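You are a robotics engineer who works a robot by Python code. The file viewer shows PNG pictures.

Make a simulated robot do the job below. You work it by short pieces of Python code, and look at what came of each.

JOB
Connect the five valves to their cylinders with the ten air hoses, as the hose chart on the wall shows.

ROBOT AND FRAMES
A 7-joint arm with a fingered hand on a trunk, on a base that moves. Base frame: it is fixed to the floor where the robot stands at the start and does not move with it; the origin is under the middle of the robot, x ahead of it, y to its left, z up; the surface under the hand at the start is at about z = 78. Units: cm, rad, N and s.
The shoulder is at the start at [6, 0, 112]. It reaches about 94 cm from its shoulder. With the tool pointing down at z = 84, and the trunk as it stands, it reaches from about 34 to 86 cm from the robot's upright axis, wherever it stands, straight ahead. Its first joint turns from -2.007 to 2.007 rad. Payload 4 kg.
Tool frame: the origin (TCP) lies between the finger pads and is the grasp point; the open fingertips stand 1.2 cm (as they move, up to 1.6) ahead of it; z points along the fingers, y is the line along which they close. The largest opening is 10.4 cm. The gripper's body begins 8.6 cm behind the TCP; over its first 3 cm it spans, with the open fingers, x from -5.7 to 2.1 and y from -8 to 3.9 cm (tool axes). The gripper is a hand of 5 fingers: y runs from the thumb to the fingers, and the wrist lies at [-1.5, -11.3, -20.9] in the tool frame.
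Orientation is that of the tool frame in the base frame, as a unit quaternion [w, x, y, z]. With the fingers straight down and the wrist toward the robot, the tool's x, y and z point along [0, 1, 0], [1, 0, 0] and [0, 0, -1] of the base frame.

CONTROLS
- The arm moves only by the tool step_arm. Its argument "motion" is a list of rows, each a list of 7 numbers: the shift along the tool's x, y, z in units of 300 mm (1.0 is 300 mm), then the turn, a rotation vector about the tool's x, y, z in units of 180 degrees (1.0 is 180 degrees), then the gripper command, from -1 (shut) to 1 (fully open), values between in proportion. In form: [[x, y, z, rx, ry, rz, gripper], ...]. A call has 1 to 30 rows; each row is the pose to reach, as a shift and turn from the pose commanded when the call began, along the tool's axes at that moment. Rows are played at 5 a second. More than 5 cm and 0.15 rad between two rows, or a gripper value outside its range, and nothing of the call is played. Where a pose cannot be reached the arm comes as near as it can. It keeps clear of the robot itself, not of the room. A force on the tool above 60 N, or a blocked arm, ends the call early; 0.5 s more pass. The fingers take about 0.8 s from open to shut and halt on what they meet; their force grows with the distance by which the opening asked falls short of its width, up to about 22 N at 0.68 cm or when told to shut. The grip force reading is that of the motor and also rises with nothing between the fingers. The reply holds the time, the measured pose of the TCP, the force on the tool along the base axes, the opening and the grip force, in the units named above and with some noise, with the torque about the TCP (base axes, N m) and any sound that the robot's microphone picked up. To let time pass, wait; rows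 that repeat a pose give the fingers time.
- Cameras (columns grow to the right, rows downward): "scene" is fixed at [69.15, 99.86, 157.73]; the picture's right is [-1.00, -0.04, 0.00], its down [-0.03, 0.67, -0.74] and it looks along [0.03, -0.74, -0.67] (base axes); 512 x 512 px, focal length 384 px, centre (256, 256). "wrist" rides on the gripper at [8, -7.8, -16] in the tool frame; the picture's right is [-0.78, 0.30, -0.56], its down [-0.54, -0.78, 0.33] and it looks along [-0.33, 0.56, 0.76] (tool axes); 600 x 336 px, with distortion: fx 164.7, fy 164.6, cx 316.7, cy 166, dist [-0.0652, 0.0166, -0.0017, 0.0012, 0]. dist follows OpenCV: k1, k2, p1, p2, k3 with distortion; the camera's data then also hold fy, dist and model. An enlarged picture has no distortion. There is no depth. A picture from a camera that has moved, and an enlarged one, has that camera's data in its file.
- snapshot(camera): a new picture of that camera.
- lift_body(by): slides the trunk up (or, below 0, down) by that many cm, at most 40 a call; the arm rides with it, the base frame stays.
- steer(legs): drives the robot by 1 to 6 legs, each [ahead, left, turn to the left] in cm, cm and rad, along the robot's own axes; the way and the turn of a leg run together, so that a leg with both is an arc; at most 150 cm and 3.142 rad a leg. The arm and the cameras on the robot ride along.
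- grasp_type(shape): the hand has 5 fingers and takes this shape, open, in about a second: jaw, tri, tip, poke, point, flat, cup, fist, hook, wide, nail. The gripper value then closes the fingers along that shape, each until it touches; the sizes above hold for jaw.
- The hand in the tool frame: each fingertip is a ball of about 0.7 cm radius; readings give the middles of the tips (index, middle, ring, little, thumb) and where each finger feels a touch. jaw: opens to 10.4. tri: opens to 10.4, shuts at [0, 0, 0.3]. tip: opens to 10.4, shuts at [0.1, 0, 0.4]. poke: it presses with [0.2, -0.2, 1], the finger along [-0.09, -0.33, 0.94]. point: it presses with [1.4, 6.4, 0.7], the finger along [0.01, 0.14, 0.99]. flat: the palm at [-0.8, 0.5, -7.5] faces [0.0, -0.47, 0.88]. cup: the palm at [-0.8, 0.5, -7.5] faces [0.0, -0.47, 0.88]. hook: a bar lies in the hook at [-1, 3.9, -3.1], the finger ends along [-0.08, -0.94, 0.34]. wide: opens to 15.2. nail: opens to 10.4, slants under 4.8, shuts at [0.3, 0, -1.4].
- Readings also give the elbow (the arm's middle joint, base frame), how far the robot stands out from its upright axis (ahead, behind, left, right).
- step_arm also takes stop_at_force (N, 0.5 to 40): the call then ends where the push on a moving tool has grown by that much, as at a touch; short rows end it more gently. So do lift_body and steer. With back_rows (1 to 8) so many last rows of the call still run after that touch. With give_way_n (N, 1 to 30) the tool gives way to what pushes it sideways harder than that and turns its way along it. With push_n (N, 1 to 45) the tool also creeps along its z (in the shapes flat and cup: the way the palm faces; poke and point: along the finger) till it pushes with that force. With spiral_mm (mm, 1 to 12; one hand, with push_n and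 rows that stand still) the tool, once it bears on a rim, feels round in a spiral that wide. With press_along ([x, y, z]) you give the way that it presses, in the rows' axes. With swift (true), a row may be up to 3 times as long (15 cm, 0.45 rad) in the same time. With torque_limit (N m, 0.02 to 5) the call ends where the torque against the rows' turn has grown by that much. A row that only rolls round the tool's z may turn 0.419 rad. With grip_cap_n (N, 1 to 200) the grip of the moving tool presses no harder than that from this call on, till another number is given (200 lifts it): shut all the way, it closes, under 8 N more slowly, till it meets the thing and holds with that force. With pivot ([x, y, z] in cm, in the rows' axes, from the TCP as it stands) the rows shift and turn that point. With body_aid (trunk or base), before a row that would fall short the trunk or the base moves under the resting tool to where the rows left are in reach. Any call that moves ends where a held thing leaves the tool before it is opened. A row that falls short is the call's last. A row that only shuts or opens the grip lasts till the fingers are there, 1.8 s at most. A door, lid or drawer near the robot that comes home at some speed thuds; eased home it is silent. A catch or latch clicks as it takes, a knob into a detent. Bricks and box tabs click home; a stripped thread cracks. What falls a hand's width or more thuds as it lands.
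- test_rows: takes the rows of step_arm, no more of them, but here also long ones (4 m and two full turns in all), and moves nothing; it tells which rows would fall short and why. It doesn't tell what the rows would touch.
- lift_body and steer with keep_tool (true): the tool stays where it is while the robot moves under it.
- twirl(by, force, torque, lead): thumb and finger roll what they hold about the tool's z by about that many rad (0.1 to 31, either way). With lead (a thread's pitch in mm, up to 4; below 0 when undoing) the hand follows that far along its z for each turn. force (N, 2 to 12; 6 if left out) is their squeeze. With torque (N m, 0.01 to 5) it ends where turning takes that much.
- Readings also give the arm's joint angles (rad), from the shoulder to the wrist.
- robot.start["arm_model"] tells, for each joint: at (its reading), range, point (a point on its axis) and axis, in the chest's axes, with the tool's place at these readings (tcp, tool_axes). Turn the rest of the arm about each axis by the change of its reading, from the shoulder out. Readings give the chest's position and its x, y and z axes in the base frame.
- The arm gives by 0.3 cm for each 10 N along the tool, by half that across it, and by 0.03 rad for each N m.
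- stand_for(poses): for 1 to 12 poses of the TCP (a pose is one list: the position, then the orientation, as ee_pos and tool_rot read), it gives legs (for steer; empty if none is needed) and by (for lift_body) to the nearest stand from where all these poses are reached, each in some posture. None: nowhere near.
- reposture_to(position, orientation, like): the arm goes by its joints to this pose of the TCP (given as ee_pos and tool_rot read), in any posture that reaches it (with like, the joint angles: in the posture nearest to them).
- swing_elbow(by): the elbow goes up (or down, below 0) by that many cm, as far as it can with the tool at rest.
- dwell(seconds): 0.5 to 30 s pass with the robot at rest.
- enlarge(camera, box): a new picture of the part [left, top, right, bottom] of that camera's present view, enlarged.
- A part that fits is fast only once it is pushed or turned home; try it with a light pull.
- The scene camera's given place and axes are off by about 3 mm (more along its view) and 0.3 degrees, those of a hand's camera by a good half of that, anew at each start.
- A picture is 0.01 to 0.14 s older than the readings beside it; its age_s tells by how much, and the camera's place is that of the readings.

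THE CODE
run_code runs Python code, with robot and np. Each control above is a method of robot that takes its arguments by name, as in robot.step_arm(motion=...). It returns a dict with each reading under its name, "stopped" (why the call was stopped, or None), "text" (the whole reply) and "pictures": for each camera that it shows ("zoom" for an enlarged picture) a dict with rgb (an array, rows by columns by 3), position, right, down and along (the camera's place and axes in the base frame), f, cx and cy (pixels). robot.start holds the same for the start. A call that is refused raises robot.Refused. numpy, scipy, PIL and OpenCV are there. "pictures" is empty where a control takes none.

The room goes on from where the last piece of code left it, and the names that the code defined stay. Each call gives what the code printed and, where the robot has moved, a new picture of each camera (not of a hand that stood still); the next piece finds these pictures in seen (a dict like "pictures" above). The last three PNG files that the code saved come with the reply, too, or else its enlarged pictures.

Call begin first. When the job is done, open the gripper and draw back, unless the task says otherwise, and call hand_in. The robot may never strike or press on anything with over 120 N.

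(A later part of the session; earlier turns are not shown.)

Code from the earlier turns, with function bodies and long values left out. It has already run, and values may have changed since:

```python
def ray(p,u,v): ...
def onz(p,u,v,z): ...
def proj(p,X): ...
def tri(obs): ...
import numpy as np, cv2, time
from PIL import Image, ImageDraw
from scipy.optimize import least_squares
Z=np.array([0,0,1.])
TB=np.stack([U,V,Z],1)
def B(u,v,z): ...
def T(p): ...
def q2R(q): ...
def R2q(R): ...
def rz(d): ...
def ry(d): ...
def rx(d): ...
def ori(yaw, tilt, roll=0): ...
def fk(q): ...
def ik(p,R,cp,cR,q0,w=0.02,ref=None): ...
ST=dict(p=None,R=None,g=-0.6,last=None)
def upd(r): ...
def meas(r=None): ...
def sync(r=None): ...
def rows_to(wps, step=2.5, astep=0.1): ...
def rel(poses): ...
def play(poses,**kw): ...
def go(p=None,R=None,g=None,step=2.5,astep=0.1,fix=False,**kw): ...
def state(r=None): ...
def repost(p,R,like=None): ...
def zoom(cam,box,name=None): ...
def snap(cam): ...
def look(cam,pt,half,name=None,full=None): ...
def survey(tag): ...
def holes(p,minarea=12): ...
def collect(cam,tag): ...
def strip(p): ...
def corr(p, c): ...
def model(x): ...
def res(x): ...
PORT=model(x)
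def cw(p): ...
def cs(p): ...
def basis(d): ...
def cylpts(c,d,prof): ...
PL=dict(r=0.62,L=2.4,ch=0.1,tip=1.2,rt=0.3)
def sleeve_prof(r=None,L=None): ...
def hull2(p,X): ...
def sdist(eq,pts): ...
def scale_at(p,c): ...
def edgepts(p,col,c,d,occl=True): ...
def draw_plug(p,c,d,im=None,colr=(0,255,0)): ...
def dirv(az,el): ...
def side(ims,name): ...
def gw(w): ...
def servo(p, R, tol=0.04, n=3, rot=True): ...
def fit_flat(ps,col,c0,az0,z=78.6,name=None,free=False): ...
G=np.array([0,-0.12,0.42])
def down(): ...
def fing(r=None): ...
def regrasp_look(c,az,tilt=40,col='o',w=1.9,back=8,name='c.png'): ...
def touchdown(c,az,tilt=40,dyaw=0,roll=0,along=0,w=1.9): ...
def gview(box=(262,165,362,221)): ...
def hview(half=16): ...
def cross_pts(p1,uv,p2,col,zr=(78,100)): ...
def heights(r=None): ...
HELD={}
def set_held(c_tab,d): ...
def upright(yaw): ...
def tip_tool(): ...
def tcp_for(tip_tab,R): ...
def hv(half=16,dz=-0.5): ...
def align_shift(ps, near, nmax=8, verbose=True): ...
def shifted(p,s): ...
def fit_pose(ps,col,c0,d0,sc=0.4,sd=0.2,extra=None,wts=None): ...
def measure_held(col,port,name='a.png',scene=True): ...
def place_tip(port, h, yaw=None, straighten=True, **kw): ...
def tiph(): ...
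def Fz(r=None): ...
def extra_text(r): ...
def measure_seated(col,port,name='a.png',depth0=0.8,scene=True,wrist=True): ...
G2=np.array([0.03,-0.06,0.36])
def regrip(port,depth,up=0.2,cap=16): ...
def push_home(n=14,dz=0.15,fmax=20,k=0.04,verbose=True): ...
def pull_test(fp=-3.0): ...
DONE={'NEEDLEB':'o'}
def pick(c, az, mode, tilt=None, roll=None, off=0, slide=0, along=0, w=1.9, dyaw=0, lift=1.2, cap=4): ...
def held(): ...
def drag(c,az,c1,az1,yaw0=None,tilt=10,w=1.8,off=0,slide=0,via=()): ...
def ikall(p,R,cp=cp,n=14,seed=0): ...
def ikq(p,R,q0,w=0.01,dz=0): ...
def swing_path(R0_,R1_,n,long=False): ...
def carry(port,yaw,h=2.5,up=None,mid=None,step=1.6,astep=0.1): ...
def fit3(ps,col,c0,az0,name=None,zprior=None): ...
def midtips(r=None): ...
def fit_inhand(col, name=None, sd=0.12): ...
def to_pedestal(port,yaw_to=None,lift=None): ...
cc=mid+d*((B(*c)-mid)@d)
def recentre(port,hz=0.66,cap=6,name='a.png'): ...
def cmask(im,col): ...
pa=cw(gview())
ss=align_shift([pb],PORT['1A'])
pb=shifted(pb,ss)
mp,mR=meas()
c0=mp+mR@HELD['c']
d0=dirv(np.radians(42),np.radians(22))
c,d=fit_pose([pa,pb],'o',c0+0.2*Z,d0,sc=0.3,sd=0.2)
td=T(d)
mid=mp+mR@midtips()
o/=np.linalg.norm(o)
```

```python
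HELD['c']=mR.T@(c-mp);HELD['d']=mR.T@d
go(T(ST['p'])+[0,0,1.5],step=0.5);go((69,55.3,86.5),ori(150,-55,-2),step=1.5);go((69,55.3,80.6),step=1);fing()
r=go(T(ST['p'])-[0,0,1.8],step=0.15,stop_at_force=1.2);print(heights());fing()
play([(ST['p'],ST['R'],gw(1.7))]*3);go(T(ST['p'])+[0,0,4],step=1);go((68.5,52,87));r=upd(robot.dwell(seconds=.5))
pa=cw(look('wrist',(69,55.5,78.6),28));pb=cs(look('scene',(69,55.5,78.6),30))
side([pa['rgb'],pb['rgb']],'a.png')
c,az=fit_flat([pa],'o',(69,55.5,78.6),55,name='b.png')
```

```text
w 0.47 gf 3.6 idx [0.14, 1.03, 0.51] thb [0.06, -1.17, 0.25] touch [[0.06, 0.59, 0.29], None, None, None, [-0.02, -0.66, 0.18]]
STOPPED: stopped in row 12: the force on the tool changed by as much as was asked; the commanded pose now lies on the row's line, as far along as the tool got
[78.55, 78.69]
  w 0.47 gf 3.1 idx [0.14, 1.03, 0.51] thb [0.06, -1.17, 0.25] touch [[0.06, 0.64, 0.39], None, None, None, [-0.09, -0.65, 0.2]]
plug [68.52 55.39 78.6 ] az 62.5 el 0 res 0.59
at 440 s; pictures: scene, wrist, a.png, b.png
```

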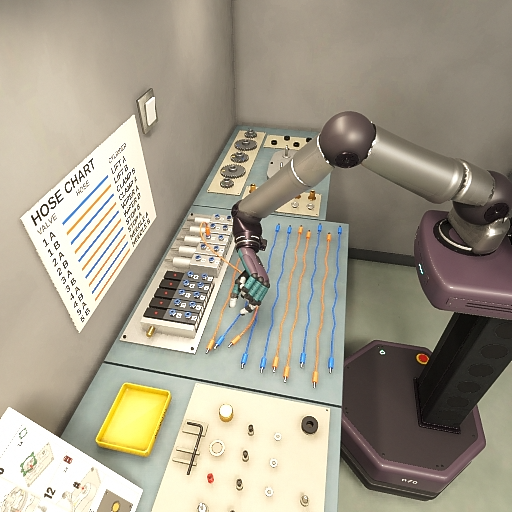

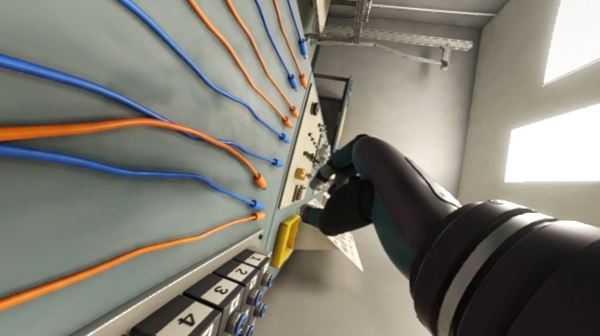

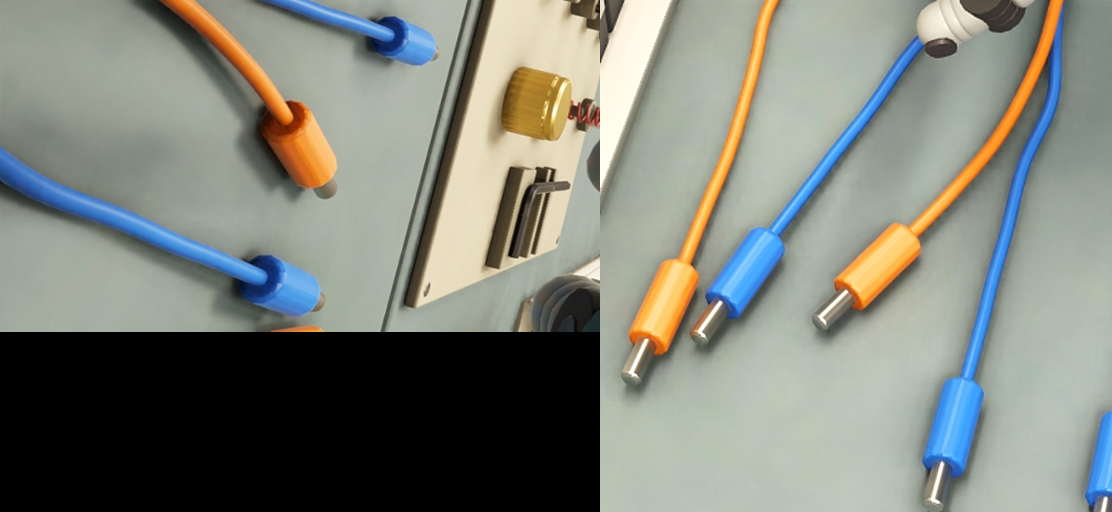

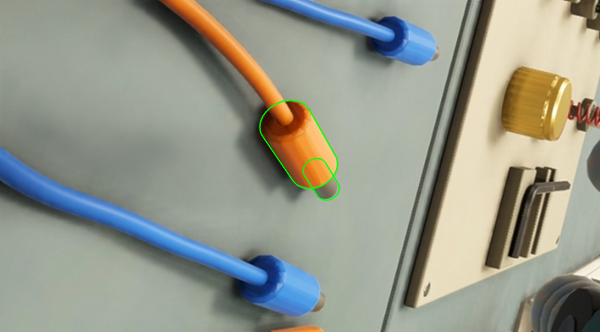

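```python
fit_flat([pb],'o',c,az)
Rg=ori(az+90,-55,-3);pg=B(*c)-Rg@G
go(T(pg)+[0,0,4],Rg,gw(1.6));go(T(pg)+[0,0,1.5],step=1);print(servo(pg+1.5*Z,Rg,n=2,tol=0.08))
r=go(T(ST['p'])-[0,0,2.2],step=0.12,stop_at_force=2);print('down',heights(),Fz().round(1));fing()
r=play([(ST['p'],ST['R'],-1)]*1,grip_cap_n=2);r=upd(robot.dwell(seconds=.5));print(' shut',heights(),Fz().round(1));fing()
ims=[gview()['rgb'][60:300,170:410]]
for i in range(4):
    r=play([(ST['p']-0.1*Z,ST['R'],-1)]*3);print(heights(),Fz().round(1));fing();ims.append(gview()['rgb'][60:300,170:410])
    if Fz()[2]>7: break
side(ims,'a.png')
```

```text
plug [68.65 55.68 78.6 ] az 61.9 el 0 res 0.44
[0.066 0.142 0.077]
STOPPED: stopped in row 13: the force on the tool changed by as much as was asked; the commanded pose now lies on the row's line, as far along as the tool got
down [78.8, 78.86] [ 0.  -0.2  1. ]
  w 1.9 gf 0.1 idx [0.13, 1.62, 0.46] thb [-0.09, -1.73, 0.36] touch [None, None, None, None, [0.28, -2.03, 1.25]]
 shut [78.78, 78.92] [-0.4  0.4  0.8]
  w 0.96 gf 1.4 idx [0.16, 1.2, 0.43] thb [-0.06, -1.23, 0.27] touch [[0.17, 0.64, 0.5], None, None, None, [0.13, -0.6, 0.41]]
[78.79, 78.93] [0.6 0.2 0.4]
  w 0.96 gf 2.0 idx [0.16, 1.2, 0.43] thb [-0.06, -1.23, 0.27] touch [[0.19, 0.58, 0.52], None, None, None, [0.01, -0.59, 0.39]]
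[78.73, 78.89] [-0.1  0.5  1.6]
  w 0.97 gf 2.0 idx [0.16, 1.2, 0.43] thb [-0.11, -1.14, 0.32] touch [[0.17, 0.61, 0.4], None, None, None, [0.12, -0.8, 0.6]]
[78.6, 78.8] [ 0.2 -0.1  4.3]
  w 1.16 gf 2.0 idx [0.16, 1.2, 0.43] thb [-0.12, -1.22, 0.25] touch [[0.21, 1.05, 0.9], None, None, None, [0.1, -1.08, 0.84]]
[78.59, 78.79] [-0.1 -0.5  5.9]
  w 1.16 gf 2.0 idx [0.16, 1.2, 0.43] thb [-0.12, -1.22, 0.25] touch [[0.18, 0.95, 0.79], None, None, None, [0.12, -1.21, 0.85]]
at 451 s; pictures: scene, wrist, a.png
```

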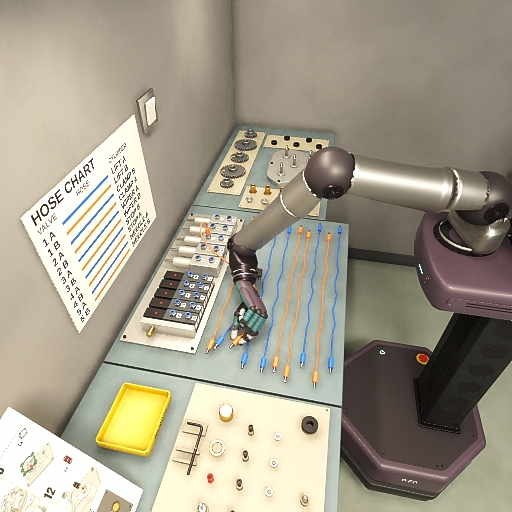

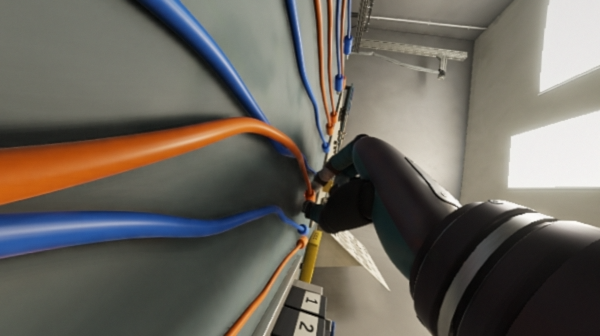

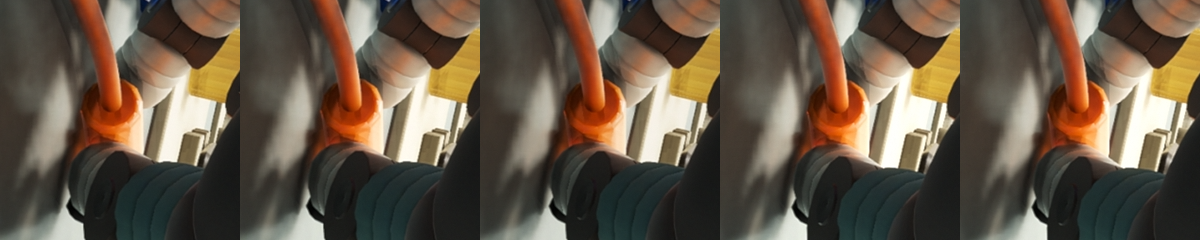

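```python
r=play([(ST['p'],ST['R'],-1)]*3,grip_cap_n=4);print(heights(),Fz().round(1));fing();ims=[gview()['rgb'][60:300,170:410]]
mp,mR=meas();mid=mp+mR@midtips();d=dirv(np.radians(az),0);cc=mid+d*((B(*c)-mid)@d)-0.15*Z;set_held(T(cc),d)
r=go(T(ST['p'])+[0,0,1.8],step=0.3);fing();ims.append(gview()['rgb'][60:300,170:410])
r=upd(robot.dwell(seconds=3));fing();ims.append(gview()['rgb'][60:300,170:410])
mp,mR=meas();ims.append(draw_plug(cw(gview()),mp+mR@HELD['c'],mR@HELD['d'])[60:300,170:410])
side(ims,'a.png')
```

```text
[78.71, 78.81] [ 0.  -0.5  5.8]
  w 1.0 gf 3.9 idx [0.07, 1.09, 0.38] thb [-0.12, -1.22, 0.25] touch [[0.07, 0.93, 0.67], None, None, None, [0.16, -0.91, 0.7]]
  w 0.6 gf 3.3 idx [0.07, 1.09, 0.38] thb [0.12, -1.18, 0.25] touch [[0.18, 0.62, 0.46], None, None, None, [0.11, -0.47, 0.41]]
  w 0.87 gf 3.8 idx [0.07, 1.09, 0.38] thb [0.01, -1.24, 0.29] touch [[0.19, 0.6, 0.46], None, None, None, [0.04, -0.51, 0.25]]
at 457 s; pictures: scene, wrist, a.png
```

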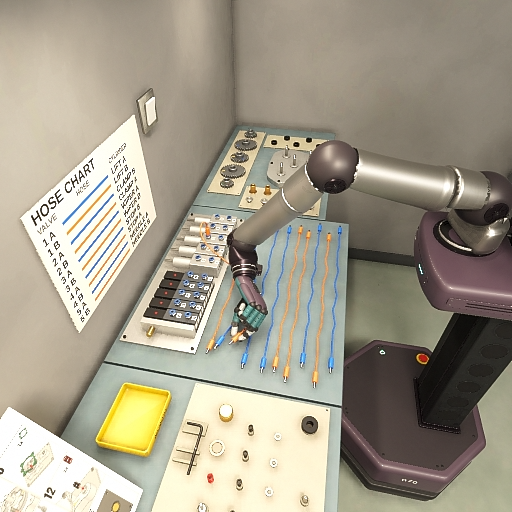

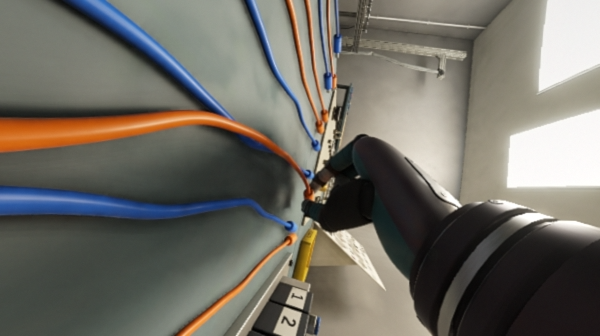

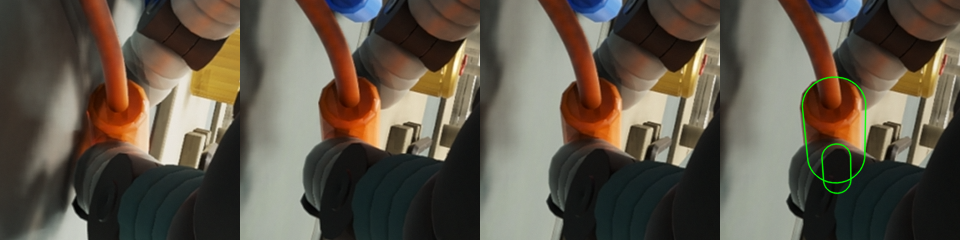

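```python
def carry(port,yaw,mid,h=2.5,up=(0,0,3),step=1.6,astep=0.1):
    R1=upright(yaw);p1=B(*tcp_for(PORT[port]+[0,0,h],R1));p0=ST['p'].copy();R0_=ST['R']
    a=p0+TB@np.array(up,float);m=B(*mid)
    poses=rows_to([(a,R0_,-1)],1.0)
    _,ang,tw=swing_path(R0_,R1,2);n=int(np.ceil(max(np.hypot(ang,tw)/astep,np.linalg.norm(m-a)/step)))
    Rs,_,_=swing_path(R0_,R1,n)
    for i,R in enumerate(Rs): poses.append((a+(m-a)*(i+1)/n,R,-1))
    r=play(poses);fing()
    if r['stopped'] or not held(): return False
    m2=m+(p1-m)*0.35;m2[2]=p1[2]
    r=play(rows_to([(m2,R1,-1),(p1,R1,-1)],1.4));state();fing();return held() and not r['stopped']
ok=carry('5B',-75,(72,49,86))
if ok: e,d=measure_held('o','5B')
```

```text
w 0.81 gf 4.5 idx [0.07, 1.09, 0.38] thb [0.01, -1.24, 0.29] touch [[0.23, 0.59, 0.52], None, None, None, [0.06, -0.59, 0.36]]
t 467.0 tcp [84.37 40.83 89.56] F [ 0.1 -0.5  0.3] M [ 0.02 -0.02 -0.04] w 0.81 gf 3.8 q [-0.98  1.41 -1.24  1.44  0.89  0.47  1.45] elb [ 38.  61. 117.] chest [ 12.8  32.6 110.8]
  w 0.81 gf 3.8 idx [0.07, 1.09, 0.38] thb [0.01, -1.24, 0.29] touch [[0.35, 0.57, 0.52], None, None, None, [0.06, -0.62, 0.41]]
  align 3 [-0.18  0.28  0.  ] res 0.004
  align 7 [ 0.01 -0.04 -0.03] res 0.008
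  tip-port [ 0.65 -0.2   2.28] lean [ 8.9 -9.3] c [0.18 0.29 0.86] d [-0.463  0.192  0.866] off-centre 0.36
at 467 s; pictures: scene, wrist, a.png
```

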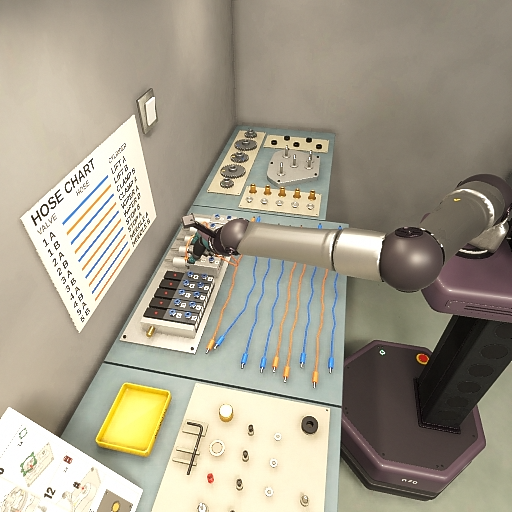

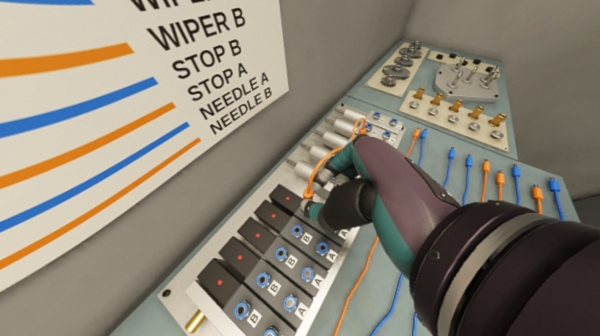

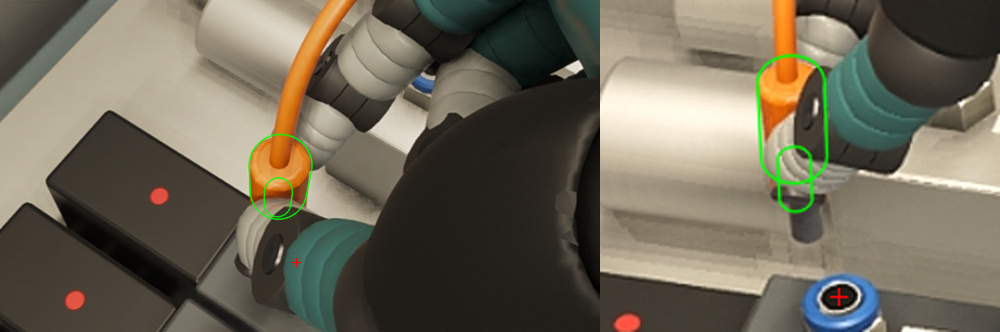

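```python
lib5=r'''
def finger_balls(mp,mR,r=None):
    r=ST['last'] if r is None else r
    i=np.array(r['fingertips'][0]);t=np.array(r['fingertips'][4]);out=[]
    for b,ch in ((t,[((0,0,0),0.8),((0,-0.95,-1.75),1.0),((0,-2.6,-5),1.2)]),(i,[((0,0,0),0.78),((0,0.9,-1.55),0.95),((0,2,-4),1.0)])):
        for (a,ra),(c,rc) in zip(ch[:-1],ch[1:]):
            for s in np.linspace(0,1,7): out.append((mp+mR@(b+np.array(a)*(1-s)+np.array(c)*s),ra*(1-s)+rc*s))
    return out
def unoccl(p,e,c,balls):
    keep=np.ones(len(e),bool);dc=np.linalg.norm(c-p['position'])
    for b,r in balls:
        if np.linalg.norm(b-p['position'])>dc+0.5: continue
        o,_=ray(p,p['cx'],p['cy']);D=p['along']+np.outer((e[:,0]-p['cx'])/p['f'],p['right'])+np.outer((e[:,1]-p['cy'])/p['f'],p['down']);D/=np.linalg.norm(D,axis=1)[:,None]
        keep&=np.linalg.norm(np.cross(b-o,D),axis=1)>r+0.04
    return e[keep]
def edges_near(p,col,c,d,tol=0.45):
    m=cmask(p['rgb'],col);sc=scale_at(p,c)
    k=max(3,int(0.1*sc)|1);m=cv2.morphologyEx(m,cv2.MORPH_CLOSE,cv2.getStructuringElement(cv2.MORPH_ELLIPSE,(k,k)))
    cn,hi=cv2.findContours(m,cv2.RETR_CCOMP,cv2.CHAIN_APPROX_NONE)
    if hi is None: return np.zeros((0,2))
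    for q,h in zip(cn,hi[0]):
        if h[3]>=0 and cv2.contourArea(q)<0.5*sc*sc: cv2.drawContours(m,[q],-1,1,-1)
    k=max(3,int(0.56*sc)|1);mo=cv2.morphologyEx(m,cv2.MORPH_OPEN,cv2.getStructuringElement(cv2.MORPH_ELLIPSE,(k,k)))
    k=max(3,int(0.25*sc)|1);near=cv2.dilate(mo,cv2.getStructuringElement(cv2.MORPH_ELLIPSE,(k,k)))
    cn,_=cv2.findContours(m,cv2.RETR_LIST,cv2.CHAIN_APPROX_NONE)
    pts=np.concatenate([q[:,0] for q in cn]);pts=pts[near[pts[:,1],pts[:,0]]>0]+0.5
    s=sdist(hull2(p,cylpts(c,d,sleeve_prof()))[1],pts)/sc
    return pts[np.abs(s)<tol]
def fit_pose2(ps,col,c0,d0,prior,balls=(),pts=(),tol=0.55):
    a,b=basis(d0)
    def un(x):
        d=d0+a*x[3]+b*x[4];return c0+x[:3],d/np.linalg.norm(d)
    x=np.zeros(5)
    for k,tl in ((0.15,tol),(0.06,0.3),(0.03,0.2)):
        c,d=un(x);use=[(p,unoccl(p,edges_near(p,col,c,d,tl),c,balls)) for p in ps];use=[(p,e) for p,e in use if len(e)>8]
        def f(x):
            c,d=un(x);out=[]
            for p,e in use:
                sc=scale_at(p,c);s=(sdist(hull2(p,cylpts(c,d,sleeve_prof()))[1],e)+0.5)/sc
                out.append(np.sign(s)*k*np.sqrt(np.log1p((s/k)**2))/0.03*np.sqrt(3.0/sc))
            for p,uv in pts: out.append((proj(p,c+d*(PL['L']/2+PL['tip']))-np.array(uv))/scale_at(p,c)/0.04)
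            out.append(prior(c,d));return np.concatenate(out)
        x=least_squares(f,x).x
    return un(x)+(use,)
def show_fit(ps,c,d,use,port=None,name='a.png'):
    ims=[]
    for p in ps:
        im=draw_plug(p,c,d)
        for q,e in use:
            if q is p: im[e[:,1].astype(int),e[:,0].astype(int)]=(255,0,255)
        if port is not None:
            uv=proj(p,B(*PORT[port]));cv2.drawMarker(im,(int(uv[0]),int(uv[1])),(255,0,0),cv2.MARKER_CROSS,9,1)
        if im.shape[0]==512:
            uv=proj(p,c+1.2*d).astype(int);x0=np.clip(uv[0]-100,0,312);y0=np.clip(uv[1]-83,0,346);HELD['crop']=(x0,y0,p)
            im=cv2.resize(im[y0:y0+166,x0:x0+200],None,fx=2,fy=2,interpolation=cv2.INTER_CUBIC)
        ims.append(im)
    if name: side(ims,name)
    return ims
def measure_held(col,port,name='a.png',scene=True,tipuv=None):
    mp,mR=meas();near=PORT[port];ch,dh=HELD['c0'],HELD['d0']
    fw=snap('wrist');pa=cw(gview());pw=cw(look('wrist',near,62,full=fw));pw2=cw(zoom('wrist',(170,150,420,290)))
    sw=align_shift([pw,pw2],near,nmax=10);ps=[shifted(pa,sw)];mp=mp+sw;pts=[]
    if scene:
        pb=cs(look('scene',T(mp+mR@ch)-[0,0,1.5],36));ss=align_shift([pb],near);ps.append(shifted(pb,ss))
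        if tipuv is not None:
            x0,y0,p=HELD['crop'];pts=[(p,((tipuv[0]-600)/2+x0,tipuv[1]/2+y0))]
    mid=mp+mR@midtips();y=mR[:,1];d0=mR@dh;c0=mp+mR@ch;o=np.cross(y,d0);o/=np.linalg.norm(o)
    def prior(c,d):
        e=c-mid;al=e@d;e=e-d*al
        return np.array([(e@y)/0.1,((c-c0)@o)/0.25,((c-c0)@d0)/0.25,((d-d0)@y)/0.035,((d-d0)@o)/0.12])
    c,d,use=fit_pose2(ps,col,c0,d0,prior,finger_balls(mp,mR),pts)
    HELD['c']=mR.T@(c-mp);HELD['d']=mR.T@d;HELD['s']=sw
    tip=T(c+d*(PL['L']/2+PL['tip']))
    print('  tip-port',(tip-near).round(2),'lean',np.degrees(T(d)[:2]).round(1),'c',HELD['c'].round(2),'d',HELD['d'].round(3),'off',round(float((c-mid)@o),2),'n',[len(e) for p,e in use])
    show_fit(ps,c,d,use,port,name)
    return tip-near,d
def set_held(c_tab,d):
    mp,mR=meas();HELD['c']=mR.T@(B(*c_tab)-mp);HELD['d']=mR.T@d;HELD['c0']=HELD['c'].copy();HELD['d0']=HELD['d'].copy()
'''
exec(lib5)
HELD['d0']=np.array([-0.574,0,0.819]);HELD['c0']=np.array([0.1,-0.07,0.4])
e,d=measure_held('o','5B')
```

```text
align 7 [-0.18  0.29  0.03] res 0.008
  align 7 [ 0.01 -0.03 -0.02] res 0.01
  tip-port [0.15 0.51 2.39] lean [2.  0.5] c [ 0.17 -0.03  0.67] d [-0.536 -0.004  0.844] off 0.29 n [92, 37]
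at 467 s; pictures: a.png
```

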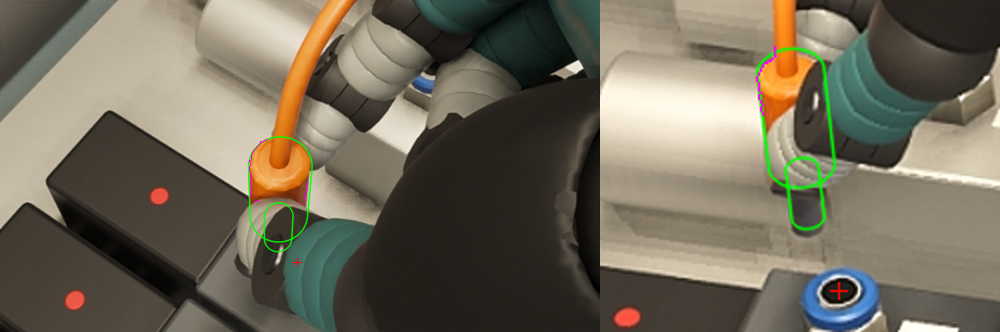

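```python
def enter(col,port,scene=True):
    place_tip(port,0.7);e,d=measure_held(col,port,scene=scene)
    if np.hypot(*e[:2])>0.22:
        place_tip(port,0.6);e,d=measure_held(col,port,scene=scene)
    place_tip(port,0.35,straighten=False);e=tiph()-PORT[port]
    r=play(rows_to([(ST['p']-TB@np.array([e[0],e[1],0])*0.7-0.25*Z,ST['R'],-1),(ST['p']-TB@np.array([e[0],e[1],0])*0.7-1.7*Z,ST['R'],-1)],0.12),stop_at_force=2.5)
    e=tiph()-PORT[port];print('  entered',e.round(2),Fz().round(1));fing();return -e[2]
dep=enter('o','5B')
e,d=measure_held('o','5B','b.png')
```

```text
align 7 [-0.12  0.32 -0.1 ] res 0.012
  align 7 [ 0.01 -0.02 -0.01] res 0.009
  tip-port [ 0.06 -0.1   0.73] lean [ 0.1 -0.1] c [ 0.19 -0.04  0.58] d [-0.537 -0.003  0.843] off 0.27 n [92, 48]
STOPPED: stopped in row 9: the force on the tool changed by as much as was asked; the commanded pose now lies on the row's line, as far along as the tool got
  entered [ 0.14 -0.07 -0.14] [0.  0.6 0.4]
  w 0.82 gf 3.5 idx [0.07, 1.09, 0.38] thb [0.09, -1.21, 0.26] touch [[0.25, 0.59, 0.48], None, None, None, [0.29, -0.64, 0.34]]
  align 6 [-0.12  0.19 -0.04] res 0.015
  align 7 [-0.01  0.    0.01] res 0.005
  tip-port [ 0.17 -0.18 -0.19] lean [ 0.4 -0. ] c [ 0.14 -0.06  0.68] d [-0.529 -0.002  0.848] off 0.26 n [88, 53]
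at 471 s; pictures: scene, wrist, a.png, b.png
```

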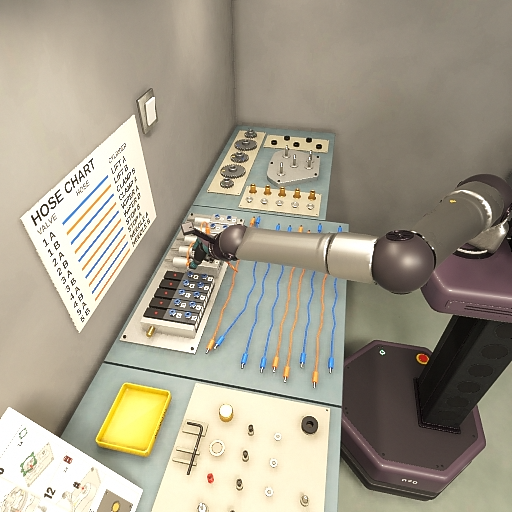

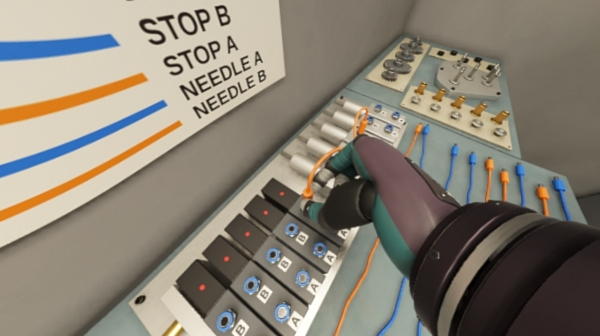

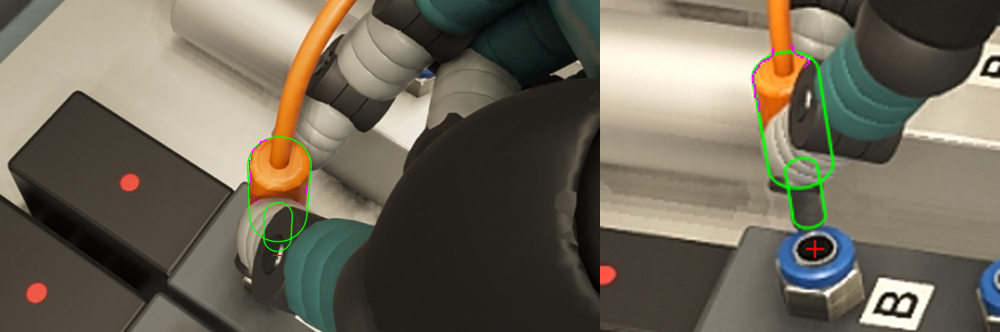

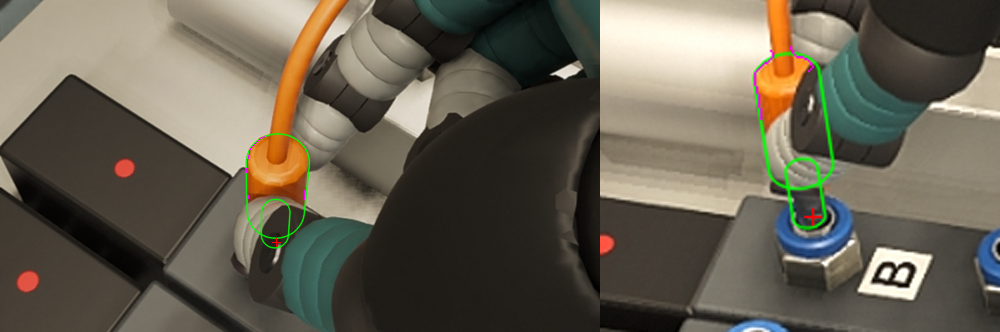

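```python
def seat(port,e0=None,n=10,fmax=5.5,k=0.05,cap=6):
    if e0 is not None: play([(ST['p']-TB@np.array([e0[0],e0[1],0])*0.8,ST['R'],-1)]*3,grip_cap_n=cap)
    for i in range(n):
        F=Fz();lat=np.clip(np.array([F[0],F[1],0])*k,-0.15,0.15)
        r=play([(ST['p']-0.13*Z+TB@lat,ST['R'],-1)]*3);e=tiph()-PORT[port];x=extra_text(r)
        print('   seat',e.round(2),Fz().round(1),r['width'],r['gripper_force'],x)
        if Fz()[2]>fmax or e[2]<-0.75 or r['stopped']: break
    return -e[2]
dep=seat('5B',e)
e,d=measure_held('o','5B','b.png')
```

```text
seat [-0.1  -0.01 -0.22] [-0.5 -0.5  2. ] 0.89 5.9 []
   seat [-0.05 -0.02 -0.3 ] [ 0.  -0.2  3.4] 0.9 6.3 []
   seat [-0.04 -0.02 -0.55] [-0.2 -0.2  3.8] 0.91 6.0 []
   seat [-0.06 -0.13 -0.62] [-0.1 -0.1  3.4] 0.92 6.0 []
   seat [-0.04 -0.14 -0.65] [-0.2 -0.2  3.6] 0.92 6.1 []
   seat [ 0.04 -0.08 -0.75] [-0.4 -0.1  5.5] 0.98 5.7 []
  align 7 [-0.07  0.18 -0.04] res 0.005
  align 8 [-0.02  0.04  0.06] res 0.007
  tip-port [ 0.12 -0.14 -0.49] lean [1.4 0.1] c [0.27 0.   0.45] d [-0.52  -0.002  0.854] off 0.19 n [75, 44]
at 476 s; pictures: scene, wrist, b.png
```

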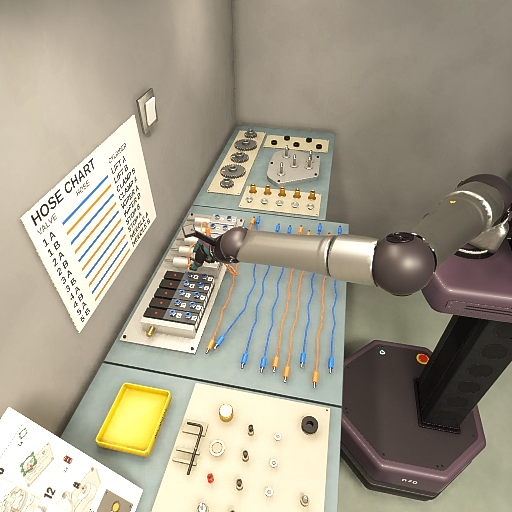

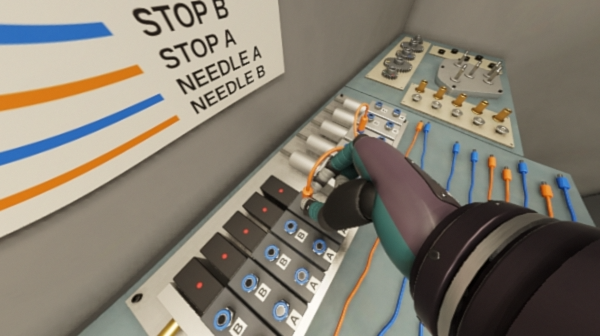

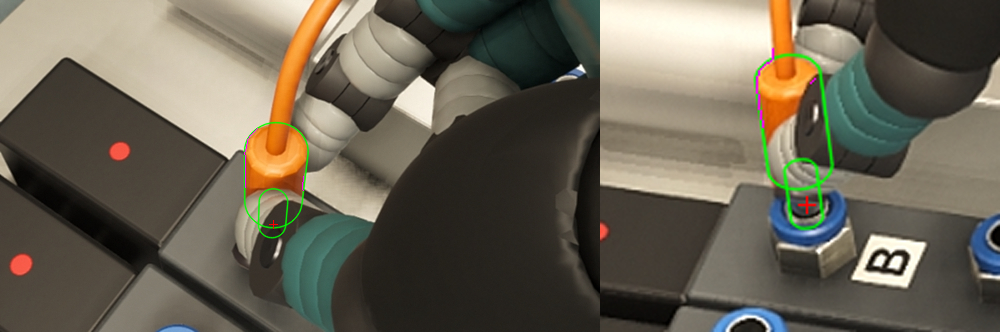

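```python
r=play([(ST['p'],ST['R'],-1)]*3,grip_cap_n=15);fing()
log=push_home(n=14,fmax=18);fing()
```

```text
w 0.55 gf 0.1 idx [0.21, 0.41, 0.21] thb [-0.5, -0.18, -0.11] touch None
STOPPED: stopped in row 2: the held thing left the tool; the commanded pose is now the measured one
   [83.89 40.19 86.2 ] tips [84.16 39.88 86.06] F [-1.9 -2.1 -0.2] 0.05 10.9 ['stopped in row 2: the held thing left the tool; the commanded pose is now the measured one']
  w 0.05 gf 10.9 idx [0.58, 0.59, 0.3] thb [-0.42, 0.15, 0.13] touch None
at 478 s; pictures: scene, wrist
```

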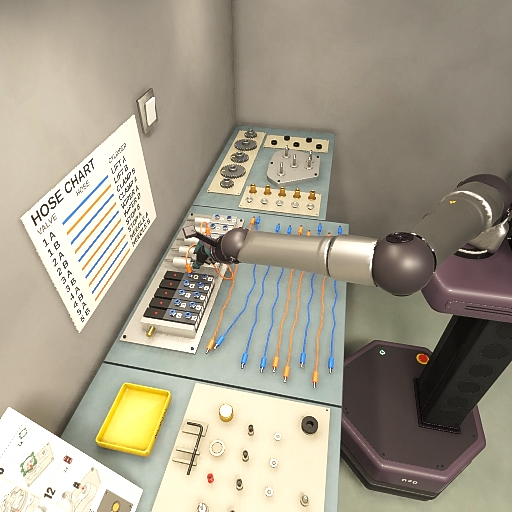

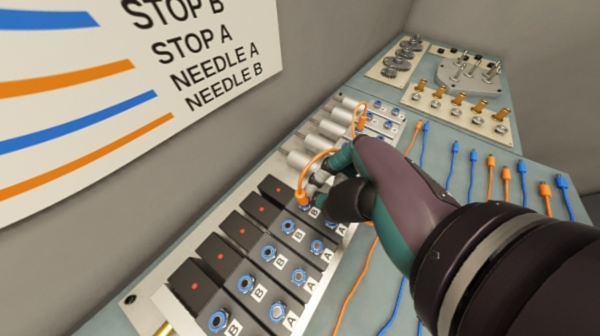

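```python
def measure_seated(col,port,name='a.png',depth0=0.8,scene=True,wrist=True):
    near=PORT[port];ps=[];sw=np.zeros(3);mp,mR=meas()
    if wrist:
        fw=snap('wrist');pa=cw(look('wrist',near+[0,0,1.5],28,full=fw));pw=cw(look('wrist',near,62,full=fw));pw2=cw(zoom('wrist',(170,150,420,290)))
        sw=align_shift([pw,pw2],near,nmax=10);ps=[shifted(pa,sw)];HELD['s']=sw
    if scene:
        pb=cs(look('scene',near+[0,0,1.0],36));ss=align_shift([pb],near);ps.append(shifted(pb,ss))
    c0=B(*near)+(PL['L']/2+PL['tip']-depth0)*Z
    def prior(c,d):
        q=c+d*((B(*near)[2]-0.2-c[2])/d[2])-B(*near);return np.r_[q[:2]/0.04,d[:2]/0.06,(c-c0)[2]/0.5]
    c,d,use=fit_pose2(ps,col,c0,-Z,prior,finger_balls(mp+sw,mR))
    tip=T(c+d*(PL['L']/2+PL['tip']));print('  ',port,'tip-port',(tip-near).round(2),'lean',np.degrees(T(d)[:2]).round(1),'n',[len(e) for p,e in use])
    show_fit(ps,c,d,use,None,name)
    return c,d
r=play([(ST['p']+0.2*Z,ST['R'],gw(1.6))]*3);fing()
c,d=measure_seated('o','5B',depth0=0.5)
```

```text
w 1.68 gf 0.0 idx [-0.1, 1.55, 0.34] thb [0.0, -1.68, 0.31] touch None
  align 6 [-0.13  0.36 -0.03] res 0.004
  align 7 [-0.02  0.03  0.05] res 0.007
   5B tip-port [ 0.   -0.02 -0.48] lean [-4.5 -2.8] n [242, 103]
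at 479 s; pictures: scene, wrist, a.png
```

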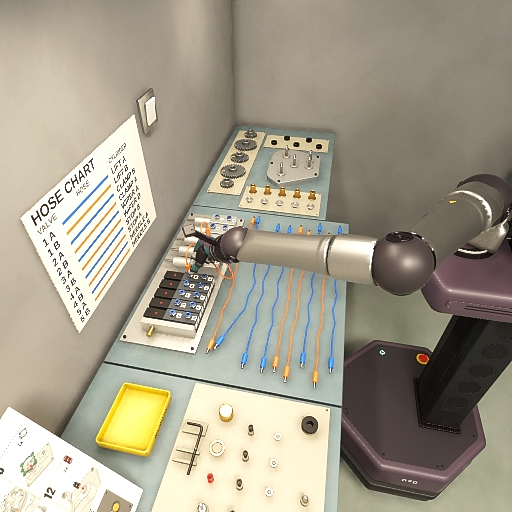

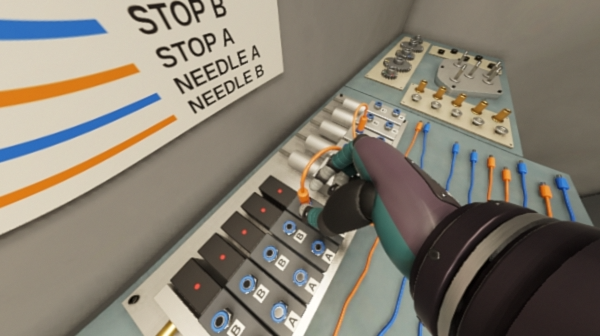

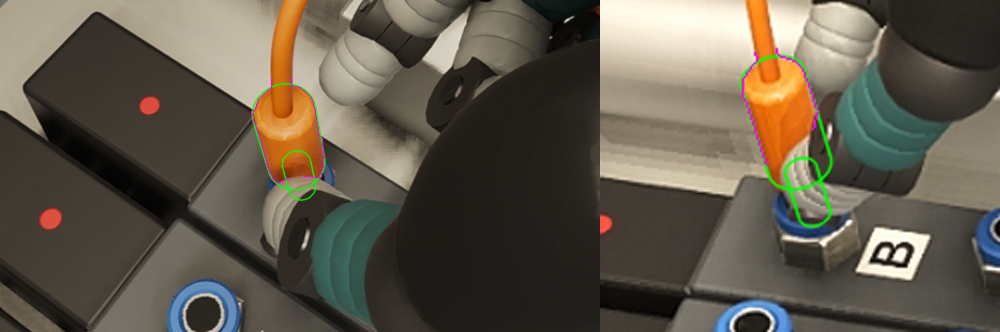

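```python
def regrip(c,d,up=0.15,cap=15,inward=0.05):
    mp,mR=meas();o=np.cross(mR[:,1],-Z);o/=np.linalg.norm(o);t=c-up*d-HELD['s']+inward*o
    e=servo(t-mR@G2,mR,tol=0.07,n=4,rot=False)
    r=play([(ST['p'],ST['R'],-1)]*1,grip_cap_n=5);F1=Fz().round(1);fing()
    r=play([(ST['p'],ST['R'],-1)]*3,grip_cap_n=cap);print('  regrip',e.round(2),F1,Fz().round(1));fing();return held()
if regrip(c,d):
    log=push_home(n=16,fmax=18);fing()
```

```text
w 0.63 gf 4.8 idx [0.09, 0.9, 0.4] thb [0.0, -1.38, 0.28] touch [[0.08, 0.41, 0.4], None, None, None, [-0.01, -0.72, 0.27]]
  regrip [ 0.08 -0.11  0.14] [-0.   0.1 -0.1] [-0.2  0.3  0.2]
  w 0.13 gf 14.8 idx [0.1, 0.93, 0.55] thb [-0.05, -1.25, 0.3] touch [[0.04, 0.52, 0.48], None, None, None, [-0.05, -0.74, 0.43]]
   [84.78 40.53 86.56] tips [84.98 40.75 86.21] F [-1.3  0.2  2.8] 0.12 15.5 []
   [84.82 40.5  86.51] tips [84.97 40.79 86.18] F [-1.7  0.8  6.7] 0.13 15.5 []
   [84.77 40.5  86.48] tips [84.92 40.8  86.15] F [-0.9  0.1  8.6] 0.13 15.3 []
   [84.68 40.44 86.56] tips [84.92 40.71 86.24] F [-0.4 -0.4  9.1] 0.13 15.0 []
   [84.67 40.45 86.52] tips [84.92 40.72 86.2 ] F [-0.9 -0.8 10.4] 0.13 15.0 []
   [84.79 40.4  86.35] tips [85.03 40.68 86.03] F [-0.6 -0.8 12. ] 0.13 14.6 []
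   [84.56 40.52 86.16] tips [84.8  40.8  85.84] F [-0.3 -1.1 12.6] 0.13 15.1 []
   [84.57 40.48 86.12] tips [84.81 40.76 85.8 ] F [-1.1 -0.2 14.1] 0.14 15.0 []
   [84.44 40.45 85.86] tips [84.68 40.73 85.54] F [-0.4 -0.4 10.6] 0.14 14.8 ['heard: snap']
  w 0.14 gf 14.8 idx [0.08, 0.76, 0.49] thb [0.09, -1.17, 0.37] touch [[0.08, 0.52, 0.47], None, None, None, [0.17, -0.72, 0.29]]
at 491 s; pictures: scene, wrist
```

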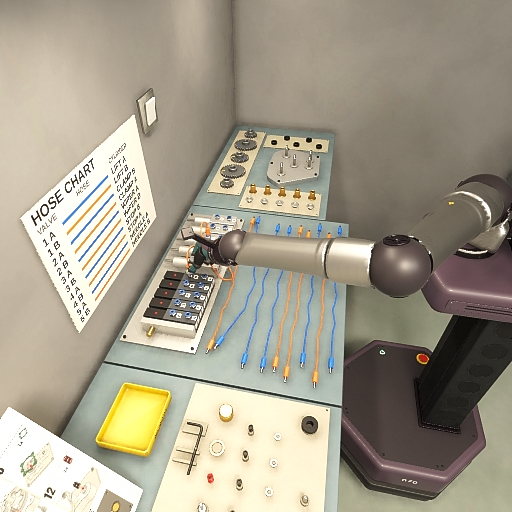

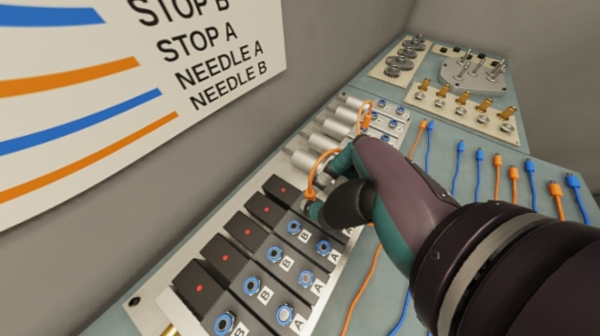

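```python
def finish(col,port,wopen=1.5,name='a.png',scene=True):
    push_home(n=1,fmax=14)
    r=play([(ST['p']+min(0.05*Fz()[2],0.6)*Z,ST['R'],-1)]*3,grip_cap_n=9);z0=T(meas()[0])[2];ok=False
    for i in range(7):
        F=Fz();lat=np.clip(np.array([F[0],F[1],0])*0.03,-0.1,0.1)
        r=play([(ST['p']+0.17*Z+TB@lat,ST['R'],-1)]*3)
        if Fz()[2]<-3: ok=True;break
        if r['stopped']: break
    print('  pull',ok,Fz().round(1),'rise',round(T(meas()[0])[2]-z0,2),extra_text(r))
    play([(ST['p']-0.2*Z,ST['R'],-1)]*1+[(ST['p']-0.2*Z,ST['R'],gw(wopen))]*3)
    back=-(meas()[1][:,2]);back[2]=0;back/=np.linalg.norm(back)
    go(T(ST['p']+2.2*back+1.2*Z),step=0.6,stop_at_force=4)
    c,d=measure_seated(col,port,name,depth0=1.15,scene=scene)
    dep=PORT[port][2]-T(c+d*(PL['L']/2+PL['tip']))[2]
    if dep>1.0: DONE[port]=col
    return dep,back
dep,back=finish('o','5B');print(dep,DONE)
Image.fromarray(zoom('scene',[150,200,290,340])['rgb']).save('b.png')
```

```text
[84.41 40.44 85.83] tips [84.65 40.71 85.51] F [ 0.1  0.1 12.7] 0.14 15.3 []
  pull False [ 5.   1.  -1.7] rise 1.03 []
  align 7 [-0.15  0.34 -0.04] res 0.013
  align 6 [-0.02  0.03  0.05] res 0.006
   5B tip-port [ 0.02  0.02 -1.23] lean [1.7 1. ] n [227, 164]
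1.2286958613406966 {'NEEDLEB': 'o', '5B': 'o'}
at 503 s; pictures: scene, wrist, a.png, b.png
```

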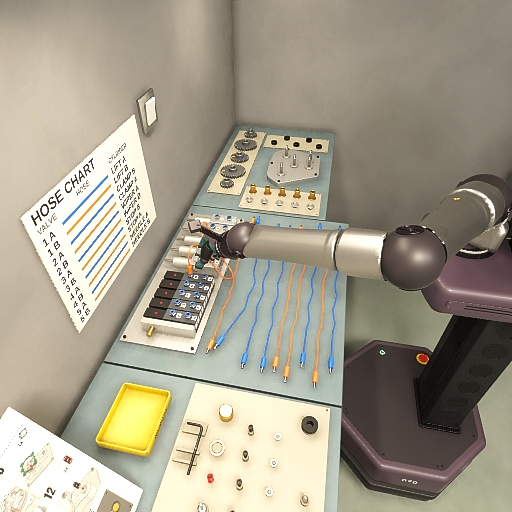

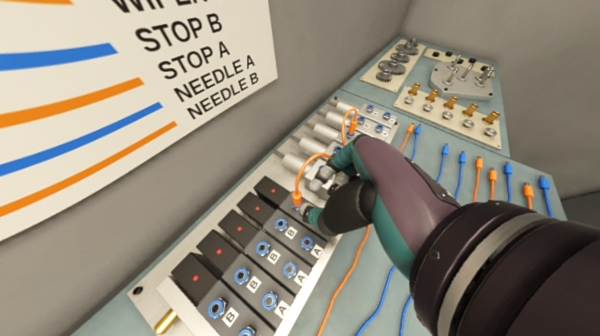

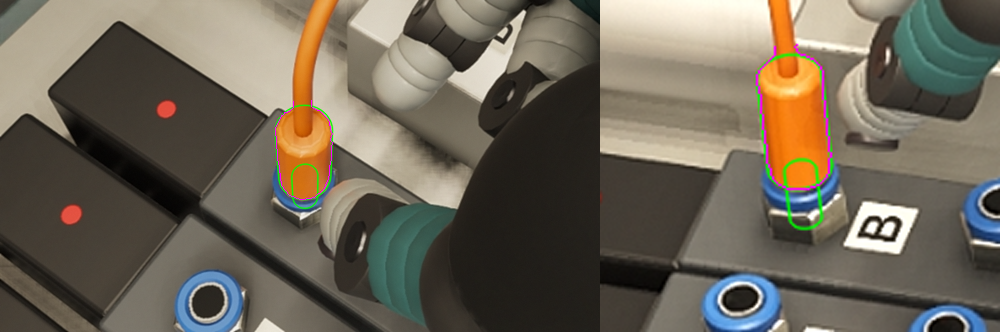

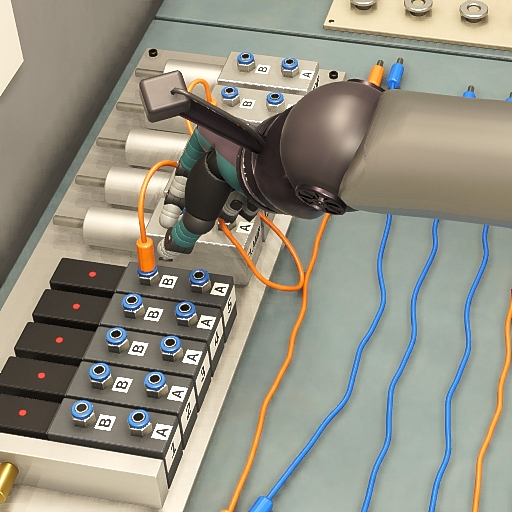

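```python
def tug(port,wopen=1.5):
    mp,mR=meas();c=B(*PORT[port])+(PL['L']/2+0.05)*Z
    t=c-HELD['s']-mR@G2
    if np.linalg.norm(t-mp)>0.8: play(rows_to([(ST['p']+t-mp,ST['R'],gw(wopen))],0.5),stop_at_force=4)
    servo(t,mR,tol=0.08,n=3,rot=False)
    r=play([(ST['p'],ST['R'],-1)]*1,grip_cap_n=6);z0=T(meas()[0])[2];ok=False
    for i in range(5):
        r=play([(ST['p']+0.15*Z,ST['R'],-1)]*3)
        if Fz()[2]<-3: ok=True;break
        if r['stopped']: break
    print('  tug',port,ok,Fz().round(1),'rise',round(T(meas()[0])[2]-z0,2),extra_text(r))
    play([(ST['p']-0.25*Z,ST['R'],-1)]*1+[(ST['p']-0.25*Z,ST['R'],gw(wopen))]*3)
    back=-(meas()[1][:,2]);back[2]=0;back/=np.linalg.norm(back)
    go(T(ST['p']+2.2*back+1.2*Z),step=0.6,stop_at_force=4)
    return ok
tug('5B')
go(T(ST['p'])+[-4,4,5],step=1,stop_at_force=4);go(T(ST['p'])+[-8,8,6],step=2)
Image.fromarray(zoom('scene',[150,180,370,400])['rgb']).save('a.png')
look('wrist',(80,32,83),70,'b.png')
```

```text
tug 5B True [ 0.5 -0.  -3.1] rise 0.26 []
at 519 s; pictures: scene, wrist, a.png, b.png
```

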